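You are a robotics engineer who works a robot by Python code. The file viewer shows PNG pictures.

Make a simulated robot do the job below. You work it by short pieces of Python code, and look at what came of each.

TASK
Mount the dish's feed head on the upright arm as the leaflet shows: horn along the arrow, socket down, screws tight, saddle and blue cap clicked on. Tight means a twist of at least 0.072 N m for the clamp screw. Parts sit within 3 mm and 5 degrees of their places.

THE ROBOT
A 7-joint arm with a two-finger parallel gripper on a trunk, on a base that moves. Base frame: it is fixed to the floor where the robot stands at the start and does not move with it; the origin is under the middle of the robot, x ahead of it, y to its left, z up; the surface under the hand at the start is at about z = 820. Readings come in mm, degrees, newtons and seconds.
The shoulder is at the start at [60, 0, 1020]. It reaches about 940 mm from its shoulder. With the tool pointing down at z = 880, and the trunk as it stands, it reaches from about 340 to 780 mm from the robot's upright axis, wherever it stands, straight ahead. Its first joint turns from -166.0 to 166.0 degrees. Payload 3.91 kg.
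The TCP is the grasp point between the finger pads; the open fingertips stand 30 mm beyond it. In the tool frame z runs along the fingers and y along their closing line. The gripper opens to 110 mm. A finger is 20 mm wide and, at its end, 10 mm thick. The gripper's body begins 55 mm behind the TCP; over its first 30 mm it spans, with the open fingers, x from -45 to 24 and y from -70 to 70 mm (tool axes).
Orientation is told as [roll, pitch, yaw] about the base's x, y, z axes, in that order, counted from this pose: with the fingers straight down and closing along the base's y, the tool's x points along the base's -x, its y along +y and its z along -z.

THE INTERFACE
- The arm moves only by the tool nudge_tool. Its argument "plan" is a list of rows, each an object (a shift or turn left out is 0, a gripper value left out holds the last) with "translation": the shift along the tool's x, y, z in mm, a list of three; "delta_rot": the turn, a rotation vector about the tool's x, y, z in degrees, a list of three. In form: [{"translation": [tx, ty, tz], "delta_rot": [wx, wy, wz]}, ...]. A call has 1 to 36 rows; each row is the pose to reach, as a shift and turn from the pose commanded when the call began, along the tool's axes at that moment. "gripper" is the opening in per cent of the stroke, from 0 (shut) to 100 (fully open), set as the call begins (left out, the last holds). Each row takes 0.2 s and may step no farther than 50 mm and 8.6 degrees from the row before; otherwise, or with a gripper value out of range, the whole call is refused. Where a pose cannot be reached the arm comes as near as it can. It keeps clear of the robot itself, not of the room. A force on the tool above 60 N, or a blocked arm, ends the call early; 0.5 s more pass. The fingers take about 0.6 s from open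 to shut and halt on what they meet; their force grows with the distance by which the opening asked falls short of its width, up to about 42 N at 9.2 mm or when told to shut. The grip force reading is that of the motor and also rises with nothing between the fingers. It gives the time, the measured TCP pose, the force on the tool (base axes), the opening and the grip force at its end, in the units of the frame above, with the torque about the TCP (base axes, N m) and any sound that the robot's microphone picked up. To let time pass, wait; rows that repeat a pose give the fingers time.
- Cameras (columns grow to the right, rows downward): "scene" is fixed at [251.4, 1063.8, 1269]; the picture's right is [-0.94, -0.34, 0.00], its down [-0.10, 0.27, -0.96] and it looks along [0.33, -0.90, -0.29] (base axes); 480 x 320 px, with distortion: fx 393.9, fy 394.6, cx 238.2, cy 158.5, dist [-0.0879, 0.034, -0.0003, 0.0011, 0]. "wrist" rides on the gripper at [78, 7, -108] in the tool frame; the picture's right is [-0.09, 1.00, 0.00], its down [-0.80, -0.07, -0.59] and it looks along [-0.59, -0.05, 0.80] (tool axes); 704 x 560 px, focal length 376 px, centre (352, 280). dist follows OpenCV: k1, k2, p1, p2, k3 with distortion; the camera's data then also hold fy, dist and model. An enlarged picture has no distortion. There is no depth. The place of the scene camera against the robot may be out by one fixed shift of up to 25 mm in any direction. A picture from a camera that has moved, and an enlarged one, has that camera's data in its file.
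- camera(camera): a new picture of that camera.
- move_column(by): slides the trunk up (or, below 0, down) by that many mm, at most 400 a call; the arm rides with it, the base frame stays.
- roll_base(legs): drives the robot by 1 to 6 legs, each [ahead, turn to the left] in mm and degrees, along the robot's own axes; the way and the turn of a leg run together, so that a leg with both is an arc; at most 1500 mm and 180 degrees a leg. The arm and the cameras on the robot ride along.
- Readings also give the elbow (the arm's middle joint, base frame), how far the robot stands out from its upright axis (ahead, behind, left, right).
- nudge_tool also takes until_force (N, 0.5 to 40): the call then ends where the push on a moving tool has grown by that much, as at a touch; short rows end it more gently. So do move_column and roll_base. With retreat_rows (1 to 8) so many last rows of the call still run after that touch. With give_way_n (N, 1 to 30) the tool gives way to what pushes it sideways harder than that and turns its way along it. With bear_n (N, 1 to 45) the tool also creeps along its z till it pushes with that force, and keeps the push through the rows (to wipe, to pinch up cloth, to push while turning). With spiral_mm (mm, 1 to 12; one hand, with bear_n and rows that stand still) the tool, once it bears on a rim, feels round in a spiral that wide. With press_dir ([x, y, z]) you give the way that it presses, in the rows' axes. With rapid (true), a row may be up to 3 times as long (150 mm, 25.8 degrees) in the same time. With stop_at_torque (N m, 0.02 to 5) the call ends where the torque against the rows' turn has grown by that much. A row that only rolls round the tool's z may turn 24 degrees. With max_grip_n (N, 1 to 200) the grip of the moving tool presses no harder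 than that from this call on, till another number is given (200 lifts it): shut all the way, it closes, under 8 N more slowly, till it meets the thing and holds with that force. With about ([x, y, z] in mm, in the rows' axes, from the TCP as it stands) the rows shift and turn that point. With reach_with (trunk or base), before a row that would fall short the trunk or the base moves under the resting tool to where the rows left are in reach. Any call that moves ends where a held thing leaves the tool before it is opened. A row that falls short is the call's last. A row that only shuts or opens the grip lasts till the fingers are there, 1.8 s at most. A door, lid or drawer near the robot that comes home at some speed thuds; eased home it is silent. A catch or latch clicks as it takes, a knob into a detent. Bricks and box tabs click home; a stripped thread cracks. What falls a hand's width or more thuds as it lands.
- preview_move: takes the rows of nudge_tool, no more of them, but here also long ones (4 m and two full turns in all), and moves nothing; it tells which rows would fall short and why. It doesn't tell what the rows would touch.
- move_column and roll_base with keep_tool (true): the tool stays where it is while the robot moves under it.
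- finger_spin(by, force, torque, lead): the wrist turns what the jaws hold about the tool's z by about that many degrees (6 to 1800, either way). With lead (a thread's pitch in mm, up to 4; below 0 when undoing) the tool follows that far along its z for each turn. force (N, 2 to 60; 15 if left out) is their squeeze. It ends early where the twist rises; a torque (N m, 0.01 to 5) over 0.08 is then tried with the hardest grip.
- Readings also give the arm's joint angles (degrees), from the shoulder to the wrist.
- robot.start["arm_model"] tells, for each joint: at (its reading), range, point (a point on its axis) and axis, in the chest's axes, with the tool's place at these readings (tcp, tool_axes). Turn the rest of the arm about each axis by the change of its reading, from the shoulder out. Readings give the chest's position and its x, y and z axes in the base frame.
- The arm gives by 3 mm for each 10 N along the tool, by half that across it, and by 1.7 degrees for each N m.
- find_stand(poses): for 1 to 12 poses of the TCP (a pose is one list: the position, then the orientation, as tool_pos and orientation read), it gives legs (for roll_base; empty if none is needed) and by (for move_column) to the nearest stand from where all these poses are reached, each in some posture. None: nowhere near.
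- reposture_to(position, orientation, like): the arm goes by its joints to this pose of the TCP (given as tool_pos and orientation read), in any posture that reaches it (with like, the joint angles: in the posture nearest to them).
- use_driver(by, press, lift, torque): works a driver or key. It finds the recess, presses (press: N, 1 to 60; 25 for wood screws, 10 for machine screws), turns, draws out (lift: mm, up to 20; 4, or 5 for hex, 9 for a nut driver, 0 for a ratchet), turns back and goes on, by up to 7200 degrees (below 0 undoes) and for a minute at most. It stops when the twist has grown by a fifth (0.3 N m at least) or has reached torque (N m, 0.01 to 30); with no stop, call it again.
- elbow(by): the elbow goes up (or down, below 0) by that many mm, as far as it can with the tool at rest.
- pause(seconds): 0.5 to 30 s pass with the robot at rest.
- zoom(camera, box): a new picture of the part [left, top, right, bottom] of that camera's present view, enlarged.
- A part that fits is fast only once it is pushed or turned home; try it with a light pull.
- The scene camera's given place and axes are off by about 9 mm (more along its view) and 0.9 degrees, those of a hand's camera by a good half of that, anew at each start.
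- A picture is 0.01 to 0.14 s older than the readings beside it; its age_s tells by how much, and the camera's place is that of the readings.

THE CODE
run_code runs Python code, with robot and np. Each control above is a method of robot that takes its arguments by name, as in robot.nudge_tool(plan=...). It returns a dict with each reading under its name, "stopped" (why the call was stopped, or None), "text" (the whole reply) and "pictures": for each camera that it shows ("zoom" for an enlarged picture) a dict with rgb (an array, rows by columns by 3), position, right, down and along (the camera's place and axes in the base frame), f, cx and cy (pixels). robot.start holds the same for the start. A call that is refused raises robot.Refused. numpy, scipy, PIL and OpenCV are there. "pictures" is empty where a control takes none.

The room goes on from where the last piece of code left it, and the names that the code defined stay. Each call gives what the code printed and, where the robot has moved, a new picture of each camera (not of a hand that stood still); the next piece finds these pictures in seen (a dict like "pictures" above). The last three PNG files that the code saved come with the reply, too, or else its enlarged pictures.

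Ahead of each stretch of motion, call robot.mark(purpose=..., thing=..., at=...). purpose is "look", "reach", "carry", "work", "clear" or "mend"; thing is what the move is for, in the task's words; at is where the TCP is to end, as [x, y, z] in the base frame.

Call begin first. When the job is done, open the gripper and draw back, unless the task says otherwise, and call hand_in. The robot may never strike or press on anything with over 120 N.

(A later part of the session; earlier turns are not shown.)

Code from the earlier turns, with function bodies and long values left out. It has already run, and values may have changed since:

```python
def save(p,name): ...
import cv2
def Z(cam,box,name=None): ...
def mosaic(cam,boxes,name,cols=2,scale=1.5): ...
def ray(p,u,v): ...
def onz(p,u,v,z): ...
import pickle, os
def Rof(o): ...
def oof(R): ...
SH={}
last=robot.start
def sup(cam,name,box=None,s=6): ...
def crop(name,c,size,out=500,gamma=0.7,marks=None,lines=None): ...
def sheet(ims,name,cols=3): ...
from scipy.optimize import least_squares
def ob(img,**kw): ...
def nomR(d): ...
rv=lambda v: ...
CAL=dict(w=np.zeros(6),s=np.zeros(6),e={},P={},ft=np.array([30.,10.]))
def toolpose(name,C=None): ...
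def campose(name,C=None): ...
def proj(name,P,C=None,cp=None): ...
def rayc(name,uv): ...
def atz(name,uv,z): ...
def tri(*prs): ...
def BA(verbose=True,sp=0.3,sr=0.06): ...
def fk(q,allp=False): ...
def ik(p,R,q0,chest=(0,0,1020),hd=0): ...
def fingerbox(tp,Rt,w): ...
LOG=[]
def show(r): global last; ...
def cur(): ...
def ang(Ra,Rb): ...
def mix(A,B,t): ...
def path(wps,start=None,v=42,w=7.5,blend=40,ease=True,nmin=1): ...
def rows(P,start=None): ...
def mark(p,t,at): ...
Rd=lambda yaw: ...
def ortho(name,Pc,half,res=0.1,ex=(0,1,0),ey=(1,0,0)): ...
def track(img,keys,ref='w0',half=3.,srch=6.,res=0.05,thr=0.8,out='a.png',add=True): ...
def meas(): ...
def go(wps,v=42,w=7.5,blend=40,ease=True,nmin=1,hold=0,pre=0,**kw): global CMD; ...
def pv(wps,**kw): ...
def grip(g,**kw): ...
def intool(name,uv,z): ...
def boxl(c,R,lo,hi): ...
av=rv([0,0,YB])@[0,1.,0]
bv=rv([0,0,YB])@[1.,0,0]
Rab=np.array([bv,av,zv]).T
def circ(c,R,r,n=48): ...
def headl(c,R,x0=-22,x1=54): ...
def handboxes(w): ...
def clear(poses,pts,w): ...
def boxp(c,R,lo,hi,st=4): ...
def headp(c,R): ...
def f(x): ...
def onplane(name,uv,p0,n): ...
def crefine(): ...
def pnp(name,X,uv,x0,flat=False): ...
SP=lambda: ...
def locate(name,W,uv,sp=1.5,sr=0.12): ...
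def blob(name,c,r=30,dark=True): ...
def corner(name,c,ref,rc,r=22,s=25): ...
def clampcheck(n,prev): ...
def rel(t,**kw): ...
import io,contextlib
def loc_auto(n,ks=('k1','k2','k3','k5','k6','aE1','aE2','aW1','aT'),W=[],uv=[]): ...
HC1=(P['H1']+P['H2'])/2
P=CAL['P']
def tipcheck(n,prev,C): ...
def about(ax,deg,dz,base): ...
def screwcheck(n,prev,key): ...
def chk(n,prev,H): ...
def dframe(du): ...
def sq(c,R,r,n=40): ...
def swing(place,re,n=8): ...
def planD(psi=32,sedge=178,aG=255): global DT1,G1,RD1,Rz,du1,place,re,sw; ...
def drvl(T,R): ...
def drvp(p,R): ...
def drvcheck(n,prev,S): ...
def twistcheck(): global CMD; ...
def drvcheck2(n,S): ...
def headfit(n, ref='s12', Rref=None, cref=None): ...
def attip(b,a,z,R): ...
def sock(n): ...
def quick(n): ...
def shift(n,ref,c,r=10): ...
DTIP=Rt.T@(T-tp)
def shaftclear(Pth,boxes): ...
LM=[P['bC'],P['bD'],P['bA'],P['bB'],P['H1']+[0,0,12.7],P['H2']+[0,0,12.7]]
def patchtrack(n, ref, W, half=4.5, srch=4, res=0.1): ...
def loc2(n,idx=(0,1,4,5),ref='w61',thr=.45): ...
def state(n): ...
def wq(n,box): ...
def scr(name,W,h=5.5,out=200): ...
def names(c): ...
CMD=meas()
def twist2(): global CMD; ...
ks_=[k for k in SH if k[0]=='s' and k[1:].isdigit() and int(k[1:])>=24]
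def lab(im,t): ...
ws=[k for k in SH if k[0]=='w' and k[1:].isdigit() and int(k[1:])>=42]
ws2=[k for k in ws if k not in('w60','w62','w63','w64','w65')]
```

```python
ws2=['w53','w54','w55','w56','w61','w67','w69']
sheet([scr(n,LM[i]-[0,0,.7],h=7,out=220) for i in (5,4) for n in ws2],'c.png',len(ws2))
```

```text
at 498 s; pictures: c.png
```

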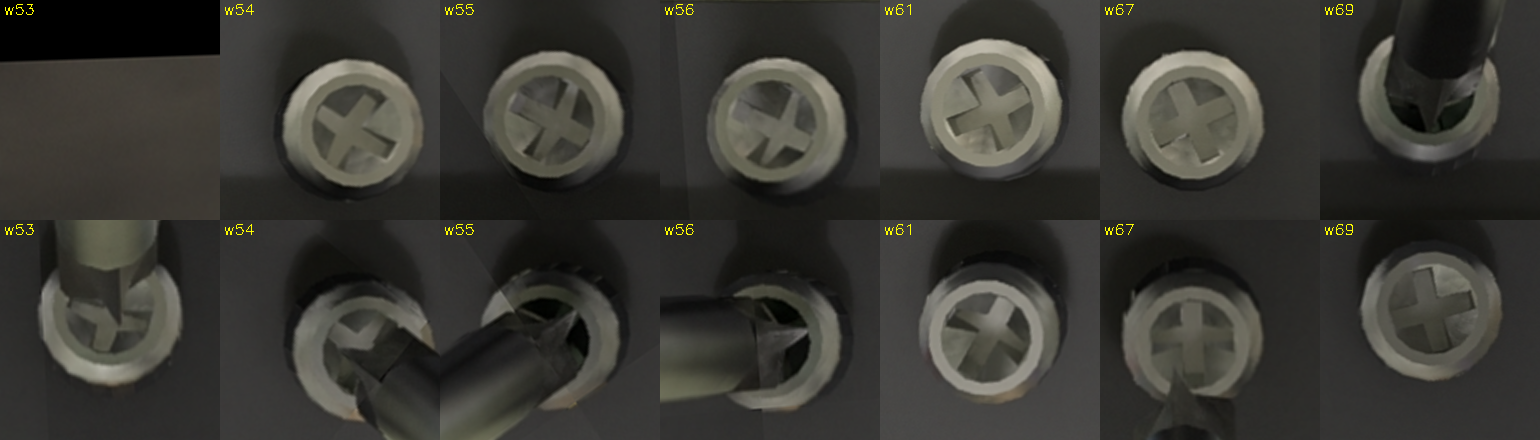

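```python
def edgey(n,x0,x1,y0,y1):
    g=cv2.cvtColor(SH[n]['rgb'],cv2.COLOR_RGB2GRAY)[y0:y1,x0:x1].astype(float); t=g[:2].mean(0); b_=g[-2:].mean(0)
    return y0+np.clip((g-b_)/(t-b_),0,1).sum(0).mean()
for k in ['s21','s25','s34','s54','s55','s56','s57','s58','s59','s60','s61','s63','s41','s46','s47','s49','s51','s52','s53']:
    with contextlib.redirect_stdout(io.StringIO()) as so: state(k)
    print(so.getvalue().strip(),'| arch top %.2f'%edgey(k,1325,1335,915,934),'corner',shift(k,'s21',(1423,997),8),'saddle',shift(k,'s21',(1458,1034),8),shift(k,'s21',(1312,1112),10))
sheet([lab(crop(k,(1370,1010),240,600,.5),k) for k in ('s54','s55','s51','s53')],'a.png',2)
```

```text
s21 axial(corr) -1.36 z 0.09 edge 1440.27 roll 2.08 | arch top 929.14 corner [-0.  0.] saddle [-0.  0.] [-0. -0.]
s25 axial(corr) -1.25 z 0.16 edge 1439.89 roll 1.99 | arch top 928.88 corner [-0.5  -0.03] saddle [-0.54  0.13] [-0.05  0.02]
s34 axial(corr) -1.29 z 0.13 edge 1440.93 roll 2.43 | arch top 929.06 corner [-2.62 -2.4 ] saddle [ 0.05 -0.13] [-0.06  0.05]
s54 axial(corr) -1.54 z -0.08 edge 1449.62 roll 6.29 | arch top 930.09 corner [-2.29 -1.49] saddle [-0.91  0.33] [-0.    0.03]
s55 axial(corr) -1.47 z -0.18 edge 1447.55 roll 5.38 | arch top 930.07 corner [-2.39  0.02] saddle [-1.1  0.5] [-0.  0.]
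s56 axial(corr) -1.56 z -0.16 edge 1447.65 roll 5.36 | arch top 930.09 corner [-2.35  0.69] saddle [-1.05  0.6 ] [-0.    0.13]
s57 axial(corr) -2.13 z -0.15 edge 1448.60 roll 5.40 | arch top 930.04 corner [-2.34 -0.04] saddle [-0.5   0.02] [0.01 0.12]
s58 axial(corr) -2.48 z -0.15 edge 1448.78 roll 5.24 | arch top 930.05 corner [-1.76 -0.13] saddle [-0.62  0.07] [-0.    0.12]
s59 axial(corr) -3.15 z -0.09 edge 1450.00 roll 5.32 | arch top 929.86 corner [-0.14 -0.89] saddle [ 0.05 -0.19] [-0.03 -0.27]
s60 axial(corr) -3.23 z -0.03 edge 1450.66 roll 5.58 | arch top 929.83 corner [ 0.1  -0.96] saddle [ 0.15 -0.05] [ 0.01 -0.26]
s61 axial(corr) -3.23 z -0.04 edge 1450.66 roll 5.58 | arch top 929.84 corner [ 0.13 -0.94] saddle [ 0.14 -0.04] [ 0.   -0.27]
s63 axial(corr) -3.90 z 0.14 edge 1450.85 roll 5.19 | arch top 928.87 corner [ 1.09 -0.11] saddle [0.19 0.12] [ 0.01 -0.26]
s41 axial(corr) 2.00 z 0.13 edge 1441.00 roll 4.82 | arch top 929.02 corner [-1.64  0.9 ] saddle [-2.25  0.57] [-0.02 -0.27]
s46 axial(corr) -0.32 z -0.13 edge 1433.00 roll -0.56 | arch top 929.12 corner [ 1.69 -0.26] saddle [-4.4   1.82] [-0.04 -0.25]
s47 axial(corr) -0.28 z -0.13 edge 1434.39 roll 0.11 | arch top 929.38 corner [1.62 1.65] saddle [-3.65  1.39] [-0.02 -0.25]
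s49 axial(corr) 0.01 z -0.01 edge 1434.79 roll 0.51 | arch top 929.35 corner [0.63 1.69] saddle [-3.56  1.38] [-0.02 -0.27]
s51 axial(corr) 0.09 z 0.05 edge 1435.09 roll 0.70 | arch top 929.21 corner [0.44 1.33] saddle [-3.51  1.38] [ 0.01 -0.21]
s52 axial(corr) -0.61 z -0.39 edge 1436.59 roll 0.90 | arch top 930.27 corner [0.52 0.54] saddle [-2.89  1.1 ] [-0.04 -0.25]
s53 axial(corr) -0.71 z -0.21 edge 1438.00 roll 1.48 | arch top 930.27 corner [-0.67  0.76] saddle [-1.84  0.7 ] [-0.04 -0.23]
at 498 s; pictures: a.png
```

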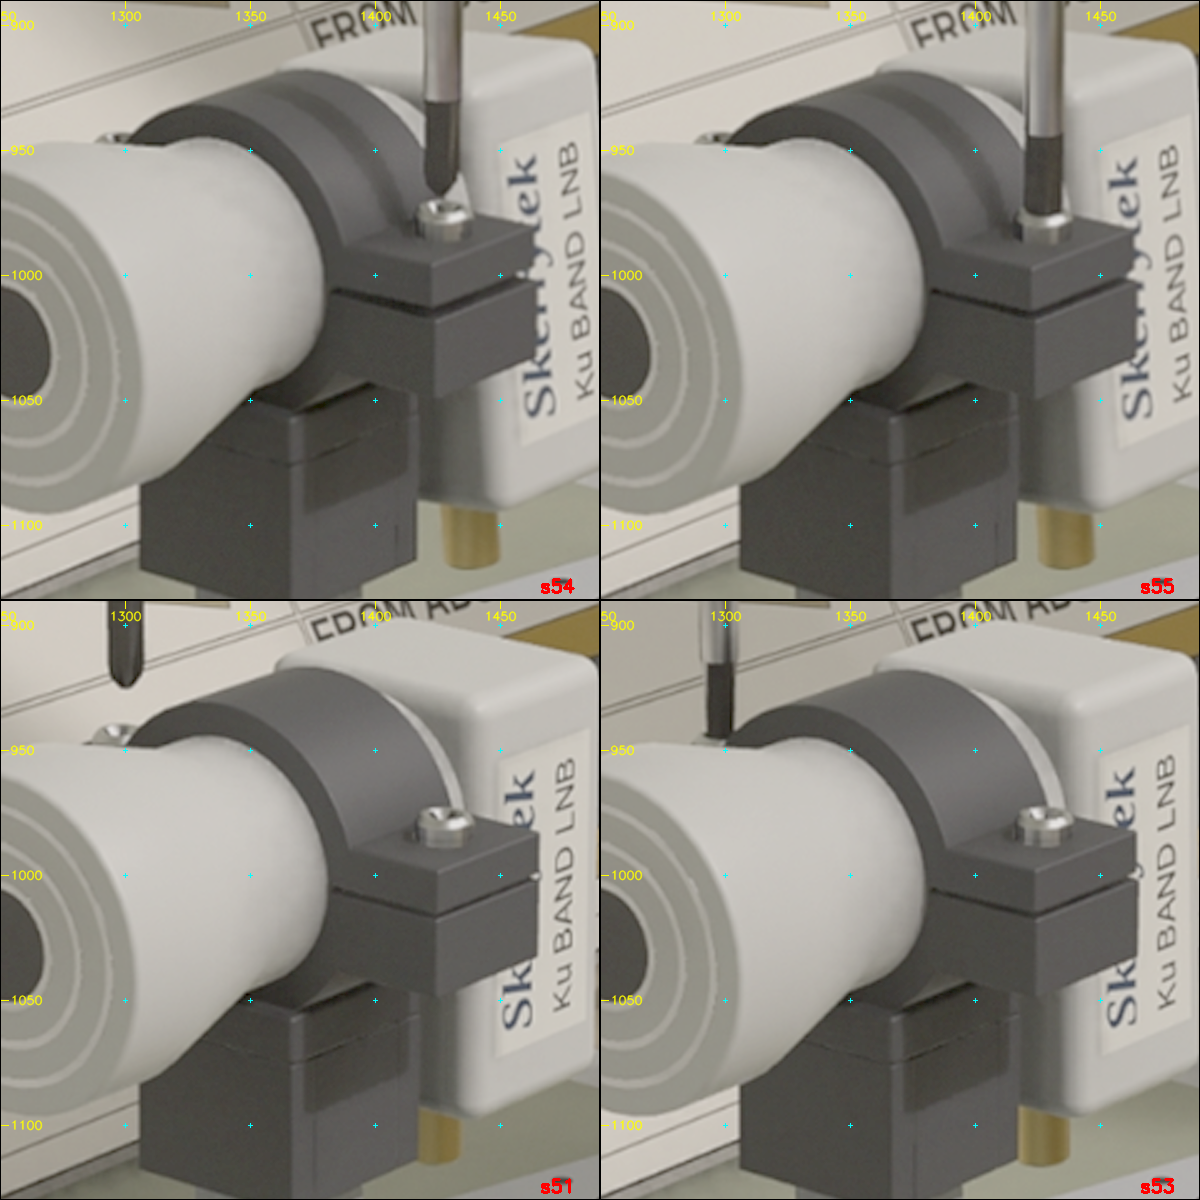

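```python
print([l['text'].split('\n')[0]+' '+x for l in LOG for x in l['text'].split('\n') if 'sound' in x or 'heard' in x])
m0=meas()
pl=[dict(delta_rot=[0,0,float(a)]) for a in list(np.arange(1.5,9.1,1.5))+list(np.arange(12,61,3))]
r=show(robot.nudge_tool(plan=pl,about=[float(x) for x in DTIP],stop_at_torque=0.11))
CMD=meas(); print('rolled',ang(m0[1],CMD[1]),CMD[0]-m0[0])
quick('t1'); state('t1'); print('arch %.2f'%edgey('t1',1325,1335,915,934))
```

```text
['t: 12.7 heard: snap']
t: 503.1
tool_pos: [600.6, 215.0, 1165.6]
orientation: [-0.1, 0.4, -38.8]
force: [-0.7, -0.1, 0.4]
ft_torque: [-0.02, 0.0, 0.02]
width: 32.3
grip_force: 41.6
joint angles: [-48.6, 38.8, -47.7, 71.0, 28.0, 82.0, 42.3]
elbow: [251.3, 171.8, 1388.1]
joints allow a turn about the tool's z of: [150.0, -240.0]
robot x, y, heading: [1.6, -2.3, 0.2]
chest position: [0.7, -0.5, 1107.6]
stopped in row 9: the torque grew by the amount asked; the commanded pose is now the measured one
rolled 11.847094331446394 [ 0.53 -0.86  0.27]
t1 axial(corr) -1.02 z -0.09 edge 1442.70 roll 3.45
arch 930.16
at 503 s; pictures: scene, wrist, 1870_zoom.png
```

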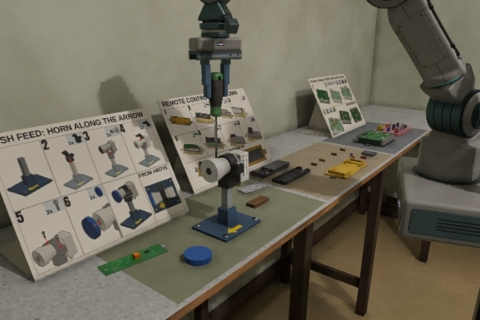

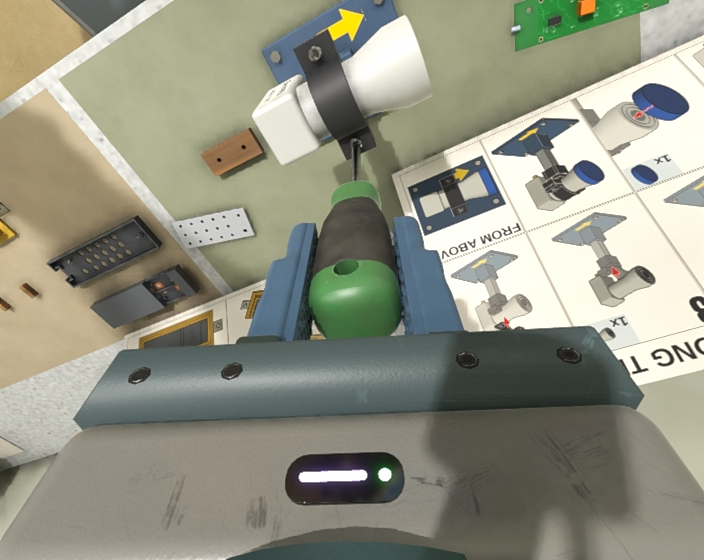

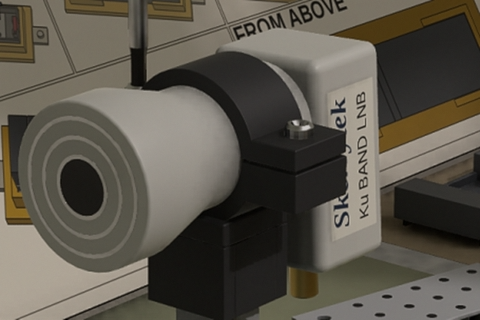

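```python
import time
def wz(n,box):
    r_=robot.zoom(camera='wrist',box=box); p=r_['pictures']['zoom']; b_=SH['w69']; k=b_['f']/p['f']
    M=np.array([[k,0,b_['cx']-k*p['cx']+0.5*k-0.5],[0,k,b_['cy']-k*p['cy']+0.5*k-0.5]])
    d=dict(b_); d.update(rgb=cv2.warpAffine(np.asarray(p['rgb']).astype(np.uint8),M,(3200,1500),flags=cv2.INTER_LINEAR),position=np.array(p['position']),right=np.array(p['right']),down=np.array(p['down']),along=np.array(p['along']),tp=np.array(last['tool_pos']),to=np.array(last['orientation']))
    SH[n]=d; CAL['e'][n]=np.zeros(6); return r_
ims=[]
for i in range(5):
    t_=time.time(); r_=wz('v%d'%i,[265,35,415,160]); print({k:v for k,v in r_.items() if k!='pictures'},round(time.time()-t_,2))
quick('t2'); state('t2'); print('arch %.2f'%edgey('t2',1325,1335,915,934))
sheet([scr(n,LM[i],h=7,out=220) for i in (5,4) for n in ['w69']+['v%d'%j for j in range(5)]],'c.png',6)
sheet([lab(crop(k,(1420,1005),110,400,.5),k) for k in ('s51','s53','t1','t2')],'a.png',4)
```

```text
{'stopped': None, 'text': '4.48 times; it has an f, cx and cy of its own', '4.48 times; it has an f, cx and cy of its own': ''} 0.58
{'stopped': None, 'text': '4.48 times; it has an f, cx and cy of its own', '4.48 times; it has an f, cx and cy of its own': ''} 0.32
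{'stopped': None, 'text': '4.48 times; it has an f, cx and cy of its own', '4.48 times; it has an f, cx and cy of its own': ''} 0.29
{'stopped': None, 'text': '4.48 times; it has an f, cx and cy of its own', '4.48 times; it has an f, cx and cy of its own': ''} 0.3
{'stopped': None, 'text': '4.48 times; it has an f, cx and cy of its own', '4.48 times; it has an f, cx and cy of its own': ''} 0.29
t2 axial(corr) -1.02 z -0.09 edge 1442.70 roll 3.45
arch 930.16
at 503 s; pictures: c.png, a.png
```

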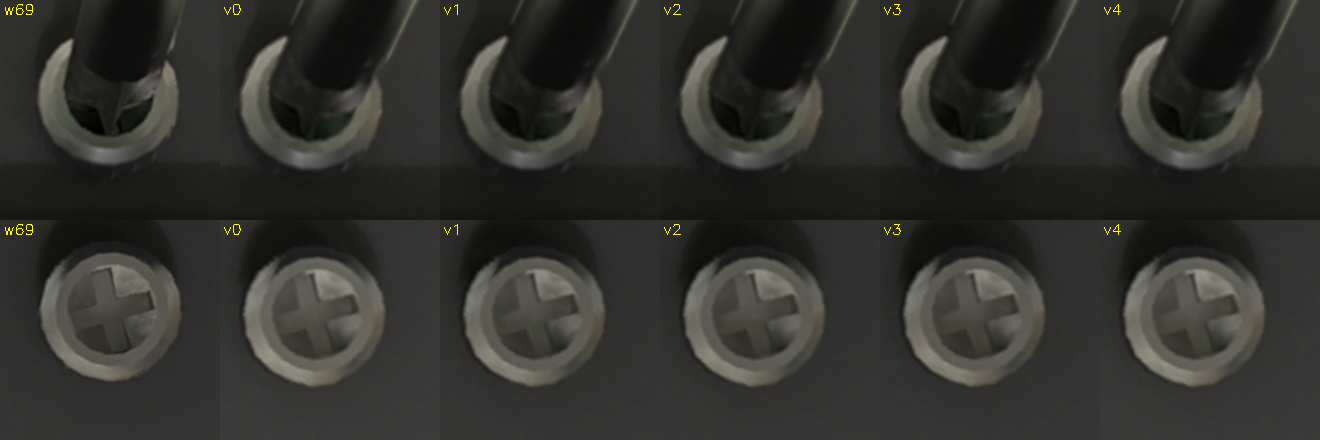

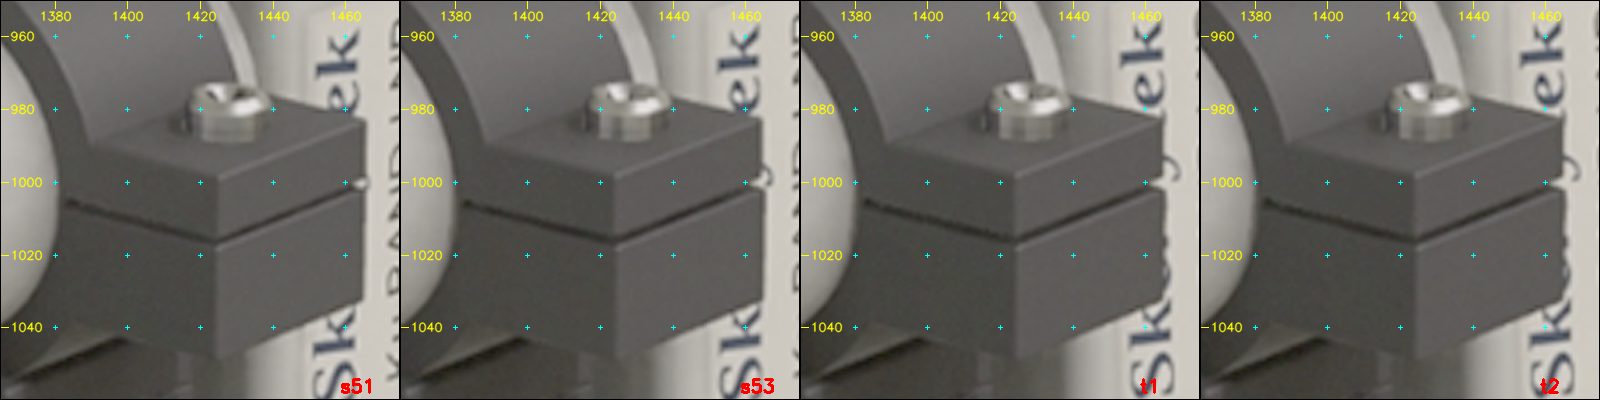

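```python
twist2()
quick('t3'); state('t3'); print('arch %.2f'%edgey('t3',1325,1335,915,934))
```

```text
t: 504.6
tool_pos: [601.1, 214.8, 1165.1]
orientation: [-0.3, 0.2, -41.5]
force: [-0.4, 0.1, 0.5]
ft_torque: [0.03, -0.01, -0.01]
width: 32.3
grip_force: 42.1
joint angles: [-48.8, 39.0, -48.0, 70.8, 28.1, 82.2, 45.0]
elbow: [252.0, 174.3, 1389.3]
joints allow a turn about the tool's z of: [140.0, -240.0]
robot x, y, heading: [1.6, -2.3, 0.2]
chest position: [0.7, -0.4, 1107.6]
stopped in row 6: the torque grew by the amount asked; the commanded pose is now the measured one
rolled 2.7630927547496755 [-0.05 -0.15 -0.6 ]
t3 axial(corr) -1.02 z -0.09 edge 1444.37 roll 4.23
arch 930.13
at 505 s; pictures: scene, wrist, 1881_zoom.png
```

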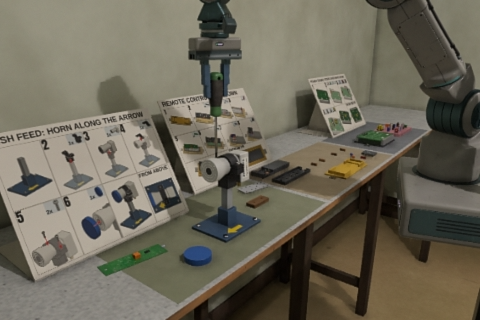

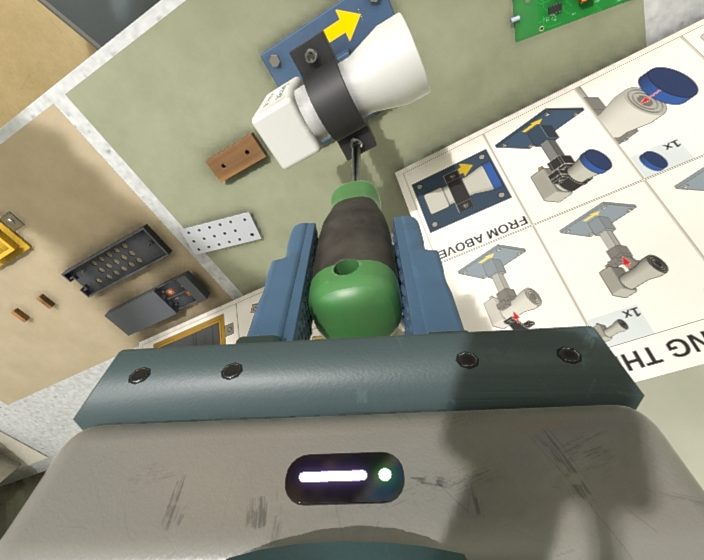

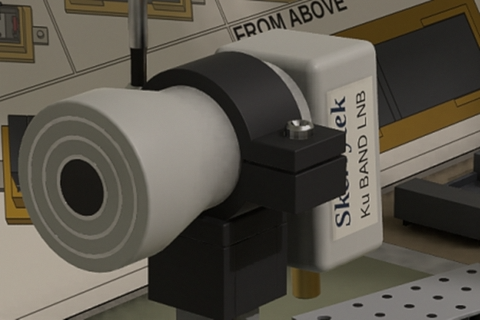

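```python
mark('clear','clamp screw',CMD[0]+[0,0,9])
r=go([(CMD[0]+[0,0,9],CMD[1])],v=5)
def obs(n):
    quick(n); s_=state(n); print('   t',last['t'],'arch %.2f'%edgey(n,1325,1335,915,934),'far top %.2f'%edgey(n,1298,1301,936,944),'near top %.2f'%edgey(n,1424,1427,967,977)); return s_
obs('t4')
for i in range(5,8):
    last=robot.pause(seconds=2.5); obs('t%d'%i)
sheet([lab(crop(k,(1298,944),30,300,.7),k) for k in ('s46','s54','s60','t4','t7')]+[lab(crop(k,(1428,980),30,300,.7),k) for k in ('s46','s51','s57','t4','t7')],'a.png',5)
```

```text
rows 4
t: 505.7
tool_pos: [600.7, 215.8, 1174.0]
orientation: [-0.2, 0.2, -41.5]
force: [0.2, -0.3, -1.0]
ft_torque: [0.0, 0.01, -0.01]
width: 32.3
grip_force: 42.0
joint angles: [-48.6, 38.7, -48.1, 69.8, 27.9, 83.2, 45.3]
elbow: [250.6, 173.9, 1386.4]
joints allow a turn about the tool's z of: [140.0, -240.0]
robot x, y, heading: [1.6, -2.3, 0.2]
chest position: [0.8, -0.4, 1107.7]
aim [ 600.84  215.73 1174.26] [ -0.4    0.23 -41.52] meas [ 600.68  215.74 1174.14] [ -0.23   0.18 -41.44]
t4 axial(corr) -0.99 z -0.08 edge 1445.07 roll 4.57
   t 505.7 arch 930.13 far top 941.74 near top 973.45
t5 axial(corr) -0.99 z -0.08 edge 1445.02 roll 4.55
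   t 508.2 arch 930.09 far top 941.72 near top 973.46
t6 axial(corr) -0.98 z -0.08 edge 1445.02 roll 4.56
   t 510.7 arch 930.11 far top 941.73 near top 973.47
t7 axial(corr) -0.98 z -0.08 edge 1445.04 roll 4.57
   t 513.2 arch 930.08 far top 941.72 near top 973.46
at 513 s; pictures: scene, wrist, a.png
```

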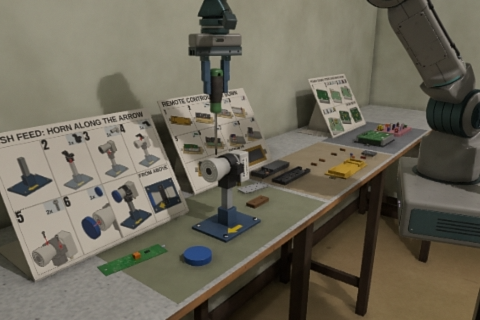

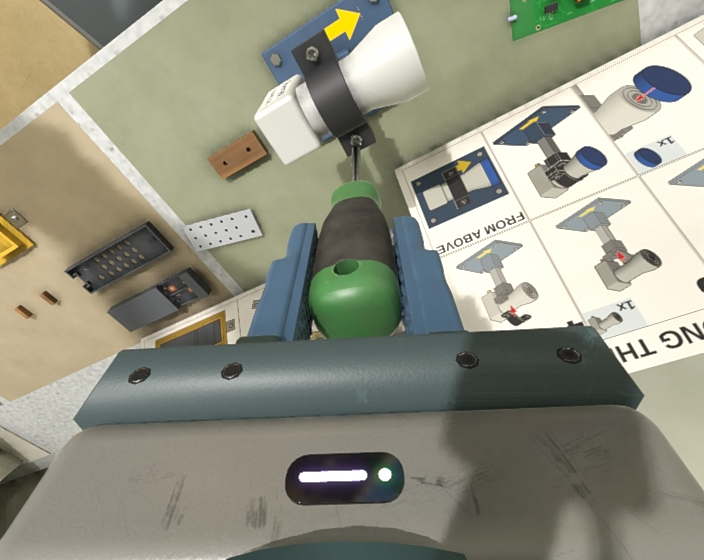

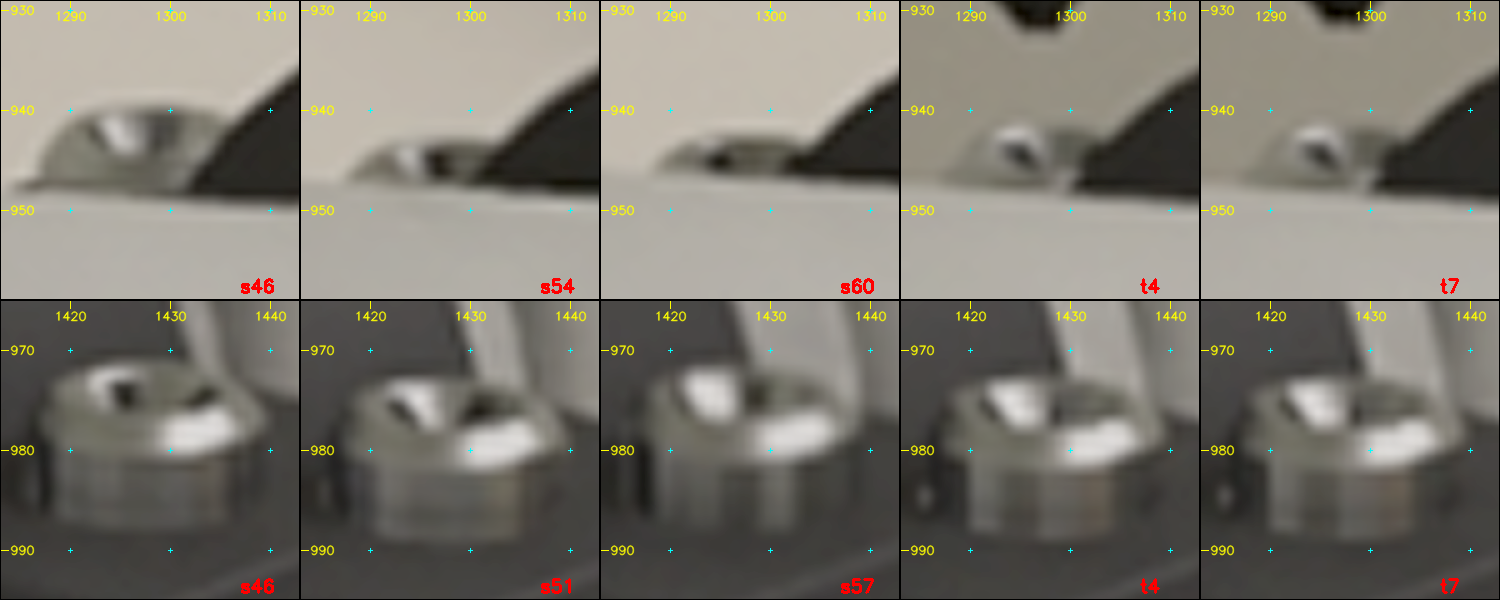

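```python
sup('scene','t8',[195,140,275,225])
def vedge(n,x,y0,y1,hw=5,slope=0):
    g=cv2.GaussianBlur(SH[n]['rgb'][y0-5:y1+5,int(x)-40:int(x)+40].astype(np.float32),(0,0),.8); d=np.linalg.norm(np.gradient(g,axis=1),axis=2)
    pts=[]
    for y in range(y0,y1):
        c=int(round(40+x-int(x)+slope*(y-y0))); s=d[y-y0+5,c-hw:c+hw+1]; i=int(np.argmax(s[1:-1]))+1
        dd=0.5*(s[i-1]-s[i+1])/(s[i-1]-2*s[i]+s[i+1]-1e-9); pts.append([int(x)-40+c-hw+i+dd+.5,y+.5])
    pts=np.array(pts); f_=least_squares(lambda p:p[0]+p[1]*(pts[:,1]-y0)-pts[:,0],[x,slope],loss='cauchy',f_scale=.2)
    return np.array([[f_.x[0],y0],[f_.x[0]+f_.x[1]*(y1-y0),y1]]),np.median(abs(f_.fun))
sheet([crop('t8',(1390,1100),440,1320,.6)],'a.png',1)
```

```text
at 513 s; pictures: a.png
```

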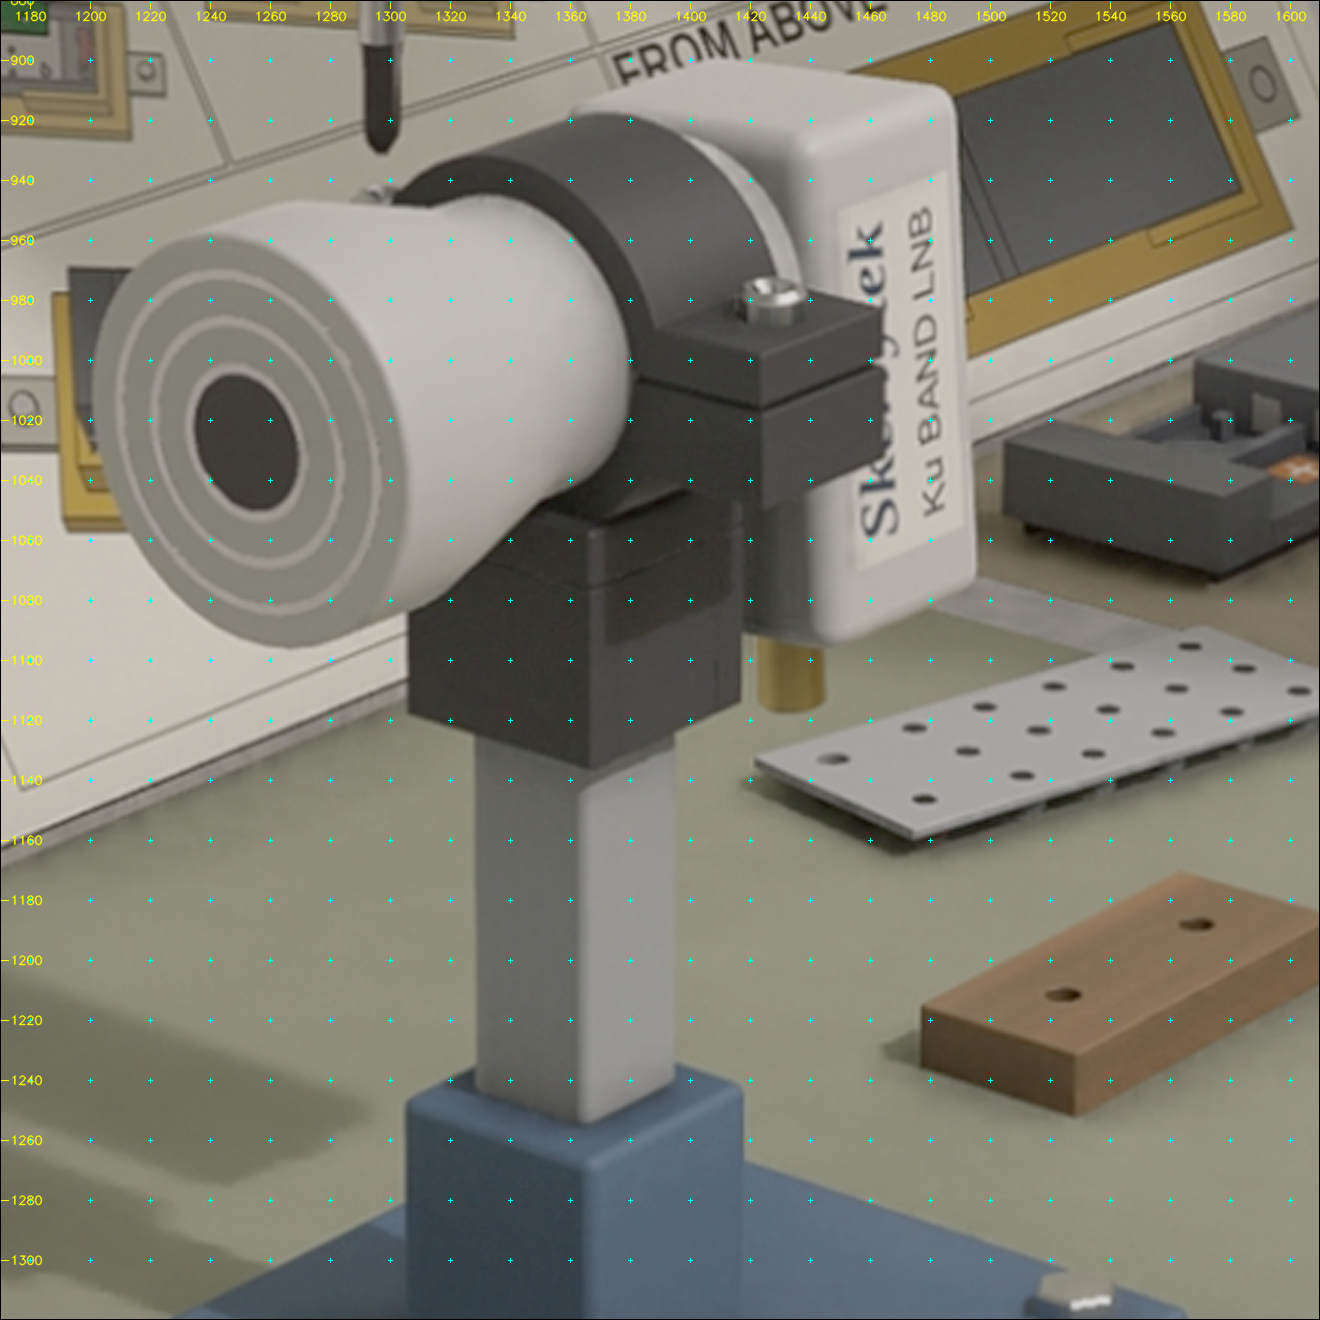

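```python
def edgeroll(n,x,y0,y1,a,slope=0,hw=4):
    e,res=vedge(n,x,y0,y1,hw,slope); q=np.array([(onplane(n,u,HC1+a*av,av)-HC1)@Rab for u in e]); d=q[0]-q[1]
    return round(float(np.degrees(np.arctan2(d[0],d[2]))),2),round(float(res),2),e[:,0].round(1).tolist()
print('post L',edgeroll('t8',1328,1130,1232,10),'post R',edgeroll('t8',1395,1132,1230,-10))
for k in ('t8','t7','t3','t1'): print(k,'box',edgeroll(k,1488.5,920,1000,-57,slope=.045),edgeroll(k,1488.5,920,1066,-57,slope=.045))
for k,x,sl in (('s46',1490,-.015),('s51',1489,0),('s21',1491,.01),('s60',1492,.055),('s54',1488,.07)): print(k,'box',edgeroll(k,x,920,1000,-57,slope=sl),edgeroll(k,x,920,1066,-57,slope=sl))
```

```text
post L (0.18, 0.04, [1328.1, 1328.8]) post R (-0.0, 0.08, [1395.2, 1394.7])
t8 box (4.14, 0.06, [1488.8, 1492.2]) (4.46, 0.11, [1488.6, 1495.6])
t7 box (4.27, 0.07, [1489.1, 1492.7]) (4.23, 0.07, [1489.1, 1495.6])
t3 box (3.95, 0.07, [1489.3, 1492.5]) (3.89, 0.07, [1489.3, 1495.0])
t1 box (3.04, 0.04, [1489.8, 1492.0]) (3.04, 0.06, [1489.8, 1493.8])
s46 box (-0.69, 0.05, [1490.1, 1487.9]) (-0.72, 0.07, [1490.1, 1486.0])
s51 box (0.19, 0.04, [1489.9, 1488.8]) (0.13, 0.07, [1490.0, 1487.7])
s21 box (1.46, 0.03, [1491.1, 1491.4]) (1.78, 0.07, [1490.9, 1492.2])
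s60 box (5.2, 0.03, [1492.0, 1496.6]) (5.25, 0.05, [1492.0, 1500.5])
s54 box (6.18, 0.04, [1488.6, 1494.3]) (6.19, 0.07, [1488.6, 1499.1])
at 513 s; pictures: none, as the robot has not moved
```

```python
CMD=meas()
wN=[attip(30,0,38,Rd(-36)),attip(-30,0,38,Rd(-16)),attip(-32.9,0,16.5,Rd(-10))]
Pth=path(wN,CMD,16,7.5,8,True,1); print(np.array([list((p+R@DTIP-HC1)@Rab)+[oof(R)[2]] for p,R in Pth]))
mark('reach','clamp screw',wN[-1][0])
r=go(wN,v=16,blend=8)
obs('t9')
sup('wrist','w70',[100,0,480,230]); CAL['e']['w70']=np.zeros(6)
LM[5]=P['H2']+[0,0,11.6]; LM[4]=P['H1']+[0,0,12.05]
loc_auto('w70',ks=('k1','k2','k3','k5','k6','aW2','aT','aW1','aE1','aE2'))
tp,Rt=toolpose('w70'); print('tip-screw',(tp+Rt@DTIP-LM[4])@Rab)
sheet([crop('w70',(2145,860),140,500,.6,marks=[proj('w70',LM[4]),proj('w70',tp+Rt@DTIP)]),crop('t9',proj('t9',LM[4]+[0,0,5]),60,500,.6,marks=[proj('t9',LM[4]),proj('t9',tp+Rt@DTIP)]),scr('w70',LM[4],7,500)],'b.png',3)
```

```text
[[ 32.94   0.85  22.78 -39.87]
 [ 29.61   0.18  34.77 -36.48]
 [ 14.72   0.01  38.   -30.9 ]
 [ -1.26   0.02  38.   -25.57]
 [-17.25   0.01  38.   -20.25]
 [-30.6    0.    32.21 -14.44]
 [-32.19   0.    21.75 -11.46]
 [-32.9   -0.    16.5  -10.  ]]
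rows 8
t: 515.2
tool_pos: [535.8, 234.1, 1172.3]
orientation: [0.0, -0.1, -10.3]
force: [0.6, -0.1, -0.8]
ft_torque: [0.0, 0.01, 0.03]
width: 32.3
grip_force: 41.6
joint angles: [-55.5, 28.0, -42.5, 83.7, 19.0, 75.6, 21.9]
elbow: [195.5, 152.6, 1431.0]
joints allow a turn about the tool's z of: [180.0, -210.0]
robot x, y, heading: [1.6, -2.3, 0.2]
chest position: [0.8, -0.4, 1107.7]
aim [ 536.11  234.54 1173.76] [  0.   0. -10.] meas [ 535.66  234.76 1173.  ] [ -0.04  -0.08 -10.28]
t9 axial(corr) -0.99 z -0.08 edge 1445.00 roll 4.54
   t 515.2 arch 930.13 far top 941.71 near top 973.44
['k1', 'k2', 'k3', 'k5', 'k6', 'aW2', 'aT', 'aW1', 'aE1', 'aE2']
locate [-0.84 -0.47  1.42 -0.04  0.03 -0.08] res [-0.1  0.2 -0.  -0.1  0.1 -0.1 -0.1 -0.2  0.   0.1 -0.2  0.2  0.5  0.2  0.  -0.2 -0.2 -0.3  0.   0.2]
tip-screw [-1.07 -0.71  6.12]
at 515 s; pictures: scene, wrist, c.png, b.png
```

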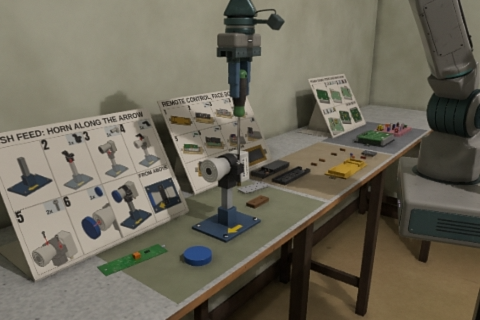

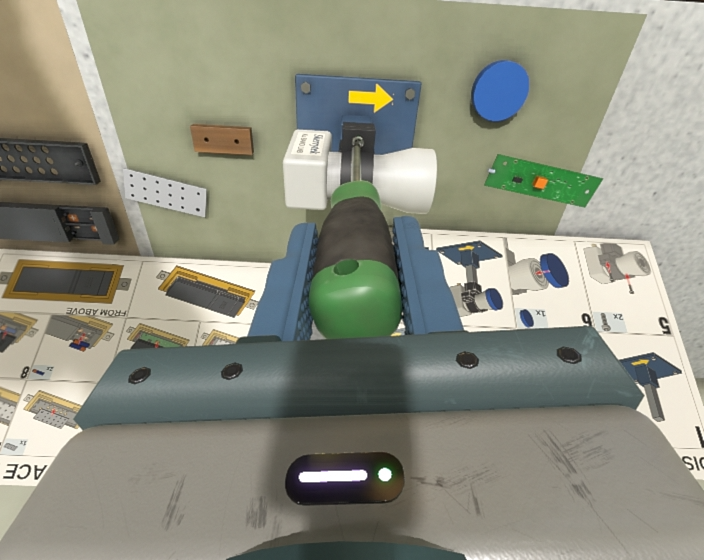

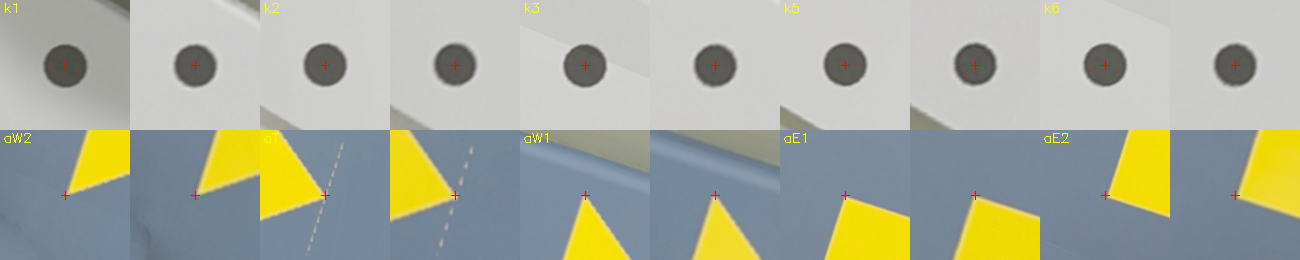

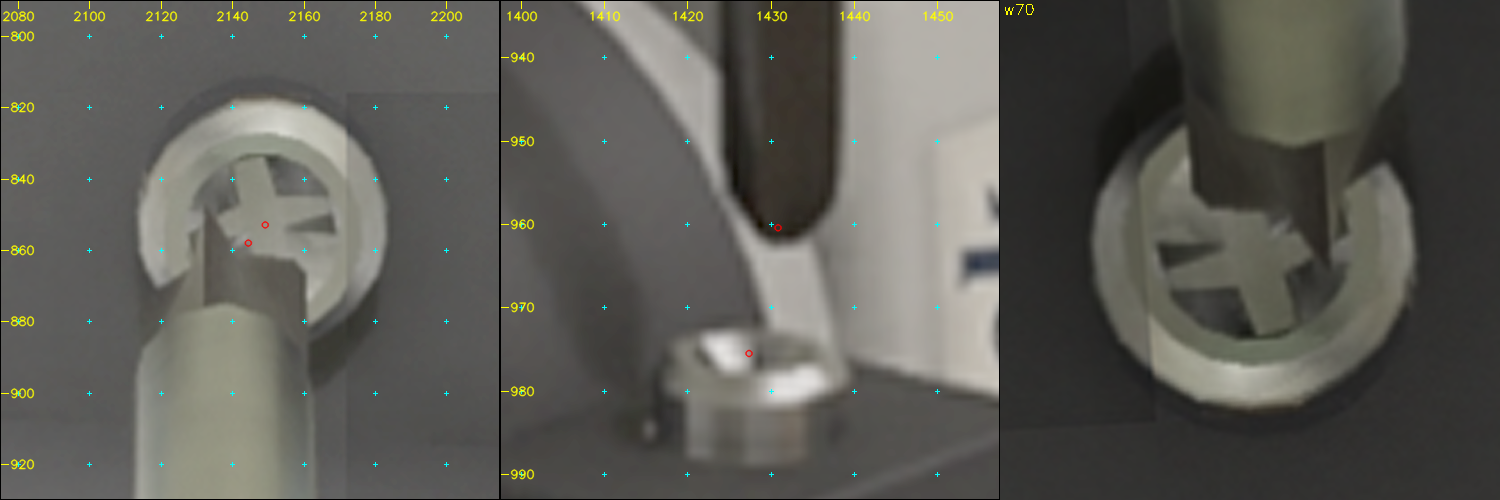

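```python
p1_=CMD[0]+0.4*bv+1.9*av
mark('work','clamp screw',p1_-[0,0,9])
r=go([(p1_-[0,0,3.5],CMD[1]),(p1_-[0,0,10],CMD[1])],v=2.2,blend=1,hold=1,until_force=9)
obs('t10'); wz('v5',[300,100,418,194])
sheet([crop('v5',(2145,860),140,500,.6),crop('t10',proj('t9',LM[4]+[0,0,5]),60,500,.6),crop('s49',proj('t9',LM[4]+[0,0,5]),60,500,.6)],'b.png',3)
```

```text
rows 8
t: 517.0
tool_pos: [537.3, 236.6, 1166.1]
orientation: [-0.3, -0.1, -10.3]
force: [-0.9, -1.2, 3.8]
ft_torque: [-0.1, 0.14, 0.0]
width: 32.3
grip_force: 42.1
joint angles: [-55.2, 28.9, -42.1, 83.7, 19.3, 75.2, 21.9]
elbow: [196.8, 155.5, 1427.8]
joints allow a turn about the tool's z of: [180.0, -210.0]
robot x, y, heading: [1.6, -2.3, 0.2]
chest position: [0.4, -0.5, 1107.8]
aim [ 537.08  236.22 1163.76] [  0.   0. -10.] meas [ 537.58  237.18 1165.44] [ -0.41   0.02 -10.29]
t10 axial(corr) -0.94 z -0.07 edge 1445.64 roll 4.87
code127:3: RuntimeWarning: divide by zero encountered in divide
  return y0+np.clip((g-b_)/(t-b_),0,1).sum(0).mean()
   t 517.0 arch 930.16 far top 941.73 near top 972.30
at 517 s; pictures: scene, wrist, b.png
```

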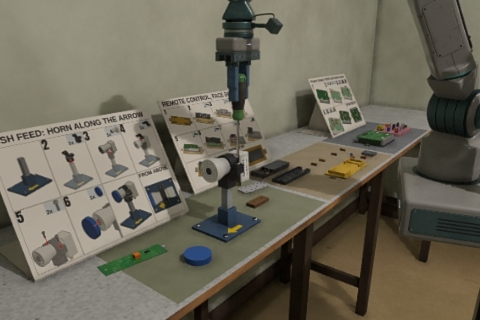

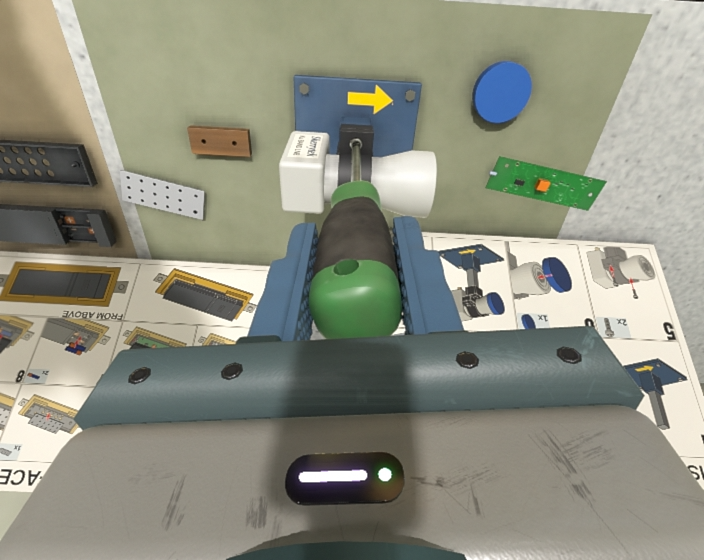

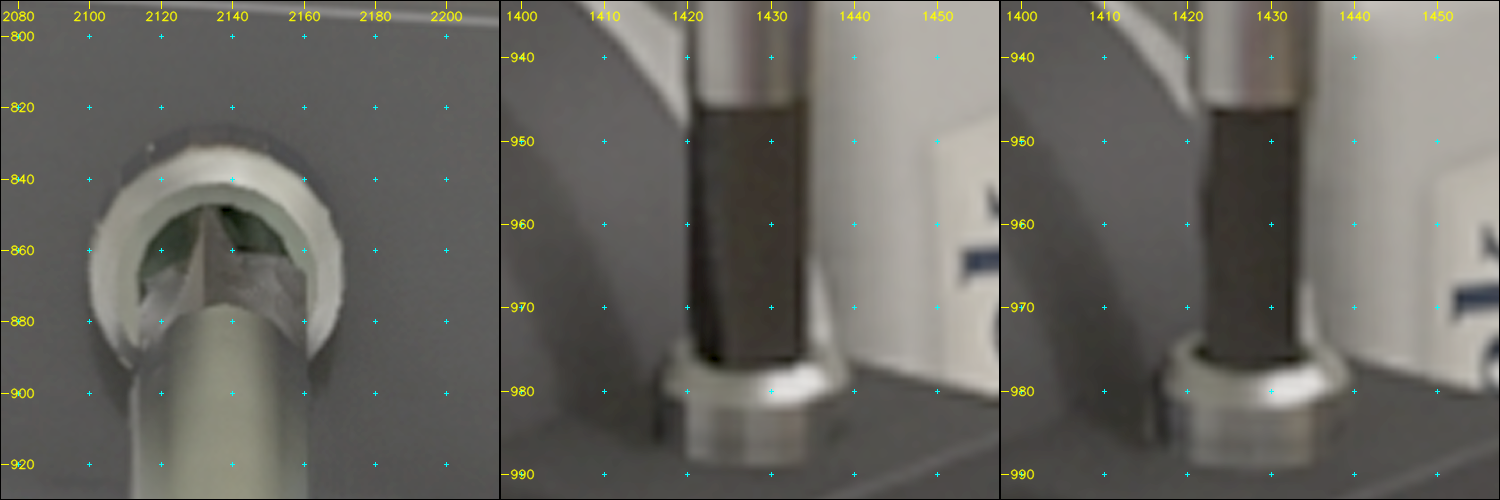

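```python
m0=meas()
pl=[dict(delta_rot=[0,0,float(a)]) for a in np.arange(2,61,2)]
r=show(robot.nudge_tool(plan=pl,about=[float(x) for x in DTIP],stop_at_torque=0.11))
CMD=meas(); print('rolled',ang(m0[1],CMD[1]),CMD[0]-m0[0])
obs('t11'); print(edgeroll('t11',1488.5,920,1066,-57,slope=.05))
```

```text
t: 524.0
tool_pos: [536.9, 236.1, 1165.3]
orientation: [-0.1, -0.1, -30.2]
force: [0.5, -0.2, 0.7]
ft_torque: [-0.1, 0.01, 0.16]
width: 32.3
grip_force: 41.9
joint angles: [-58.6, 30.1, -47.7, 84.3, 22.5, 75.5, 39.4]
elbow: [198.1, 170.3, 1423.4]
joints allow a turn about the tool's z of: [160.0, -230.0]
robot x, y, heading: [1.6, -2.3, 0.2]
chest position: [0.3, 0.1, 1108.3]
stopped in row 12: the torque grew by the amount asked; the commanded pose is now the measured one
rolled 19.94746783539968 [-0.86 -0.84  2.18]
t11 axial(corr) -0.90 z -0.05 edge 1446.71 roll 5.40
   t 524.0 arch 930.18 far top 941.72 near top 973.67
(5.03, 0.07, [1488.7, 1496.8])
at 524 s; pictures: scene, wrist, 1922_zoom.png
```

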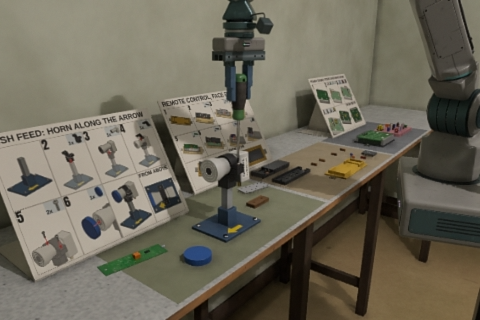

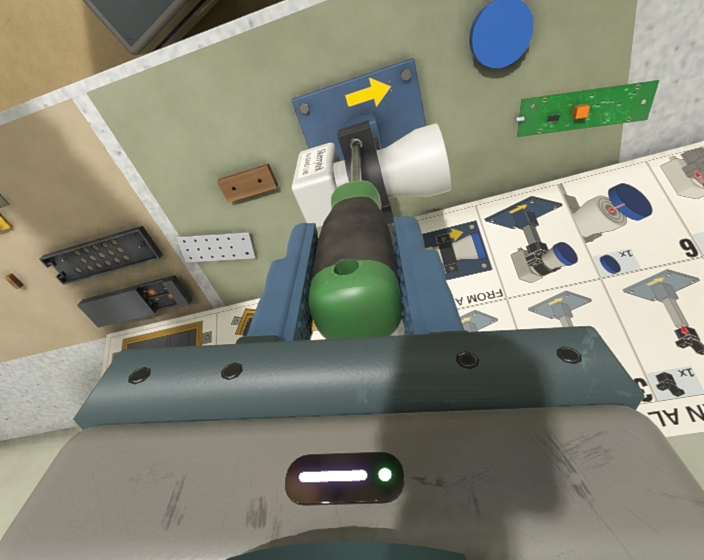

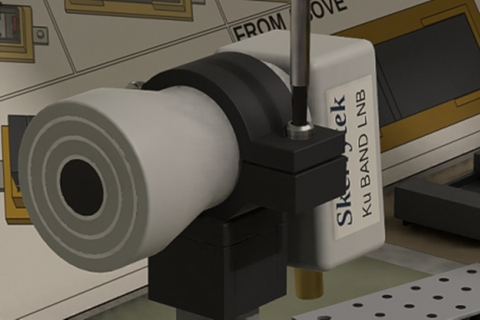

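```python
import os,glob
fs=sorted(glob.glob('st/s*.pk'),key=os.path.getmtime); print([os.path.basename(x)[:-3] for x in fs])
for k in ('s42','s49','s51','s52'):
    if os.path.exists('st/%s.pk'%k): SH['o'+k]=pickle.load(open('st/%s.pk'%k,'rb'))
ks_=[k for k in SH if k.startswith('os')]
sheet([lab(crop(k,(1298,940),30,300,.7,marks=[proj(k,P['H2']+[0,0,h]) for h in (12,15)]),k) for k in ks_]+[lab(crop(k,(1428,978),30,300,.7,marks=[proj(k,P['H1']+[0,0,h]) for h in (12,15)]),k) for k in ks_]+[lab(crop(k,(1425,1000),90,300,.5),k) for k in ks_],'a.png',len(ks_))
print([k for k in SH])
```

```text
['s0', 's0h', 's1', 's3', 's5', 's6', 's7', 's8', 's10', 's11', 's12', 's13', 's16', 's18', 's21', 's25', 's28', 's32', 's34', 's38', 's42', 's43', 's44', 's45', 's47', 's48', 's49', 's51', 's52', 's54', 's55', 's56', 's57', 's58', 's_', 's42b']
['w0', 's0', 's0h', 'w1', 's1', 'w2', 'w3', 's3', 'w4', 'w5', 's5', 'w6', 's6', 'w7', 's7', 'w8', 's8', 'w9', 'w10', 's10', 'w11', 's11', 'w12', 's12', 'w13', 's13', 'w14', 'w15', 'w16', 's16', 'w17', 'w18', 's18', 'w19', 'w20', 'w21', 's21', 'w22', 'w23', 'w24', 'w25', 's25', 'w26', 'w27', 'w28', 's28', 'w29', 'w30', 'w31', 'w32', 's32', 'w33', 'w34', 's34', 'w35', 'w36', 'w37', 'w38', 's38', 'w39', 's_', 'w40', 'w41', 'w42', 's42', 'w43', 's43', 'w44', 's44', 'w45', 's45', 'w46', 'w47', 's47', 'w48', 's48', 'w49', 's49', 'w50', 's51', 'w51', 's52', 'w52', 'w53', 's54', 'w54', 's55', 'w55', 's56', 'w56', 's57', 's58', 's59', 's60', 'w60', 's61', 'w62', 's63', 's40', 's41', 'w61', 's42b', 'w63', 'w64', 'w65', 's46', 'w66', 's50', 'w67', 'w68', 's53', 'w69', 't1', 'v0', 'v1', 'v2', 'v3', 'v4', 't2', 't3', 't4', 't5', 't6', 't7', 't8', 't9', 'w70', 't10', 'v5', 't11', 'os42', 'os49', 'os51', 'os52']
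at 524 s; pictures: a.png
```

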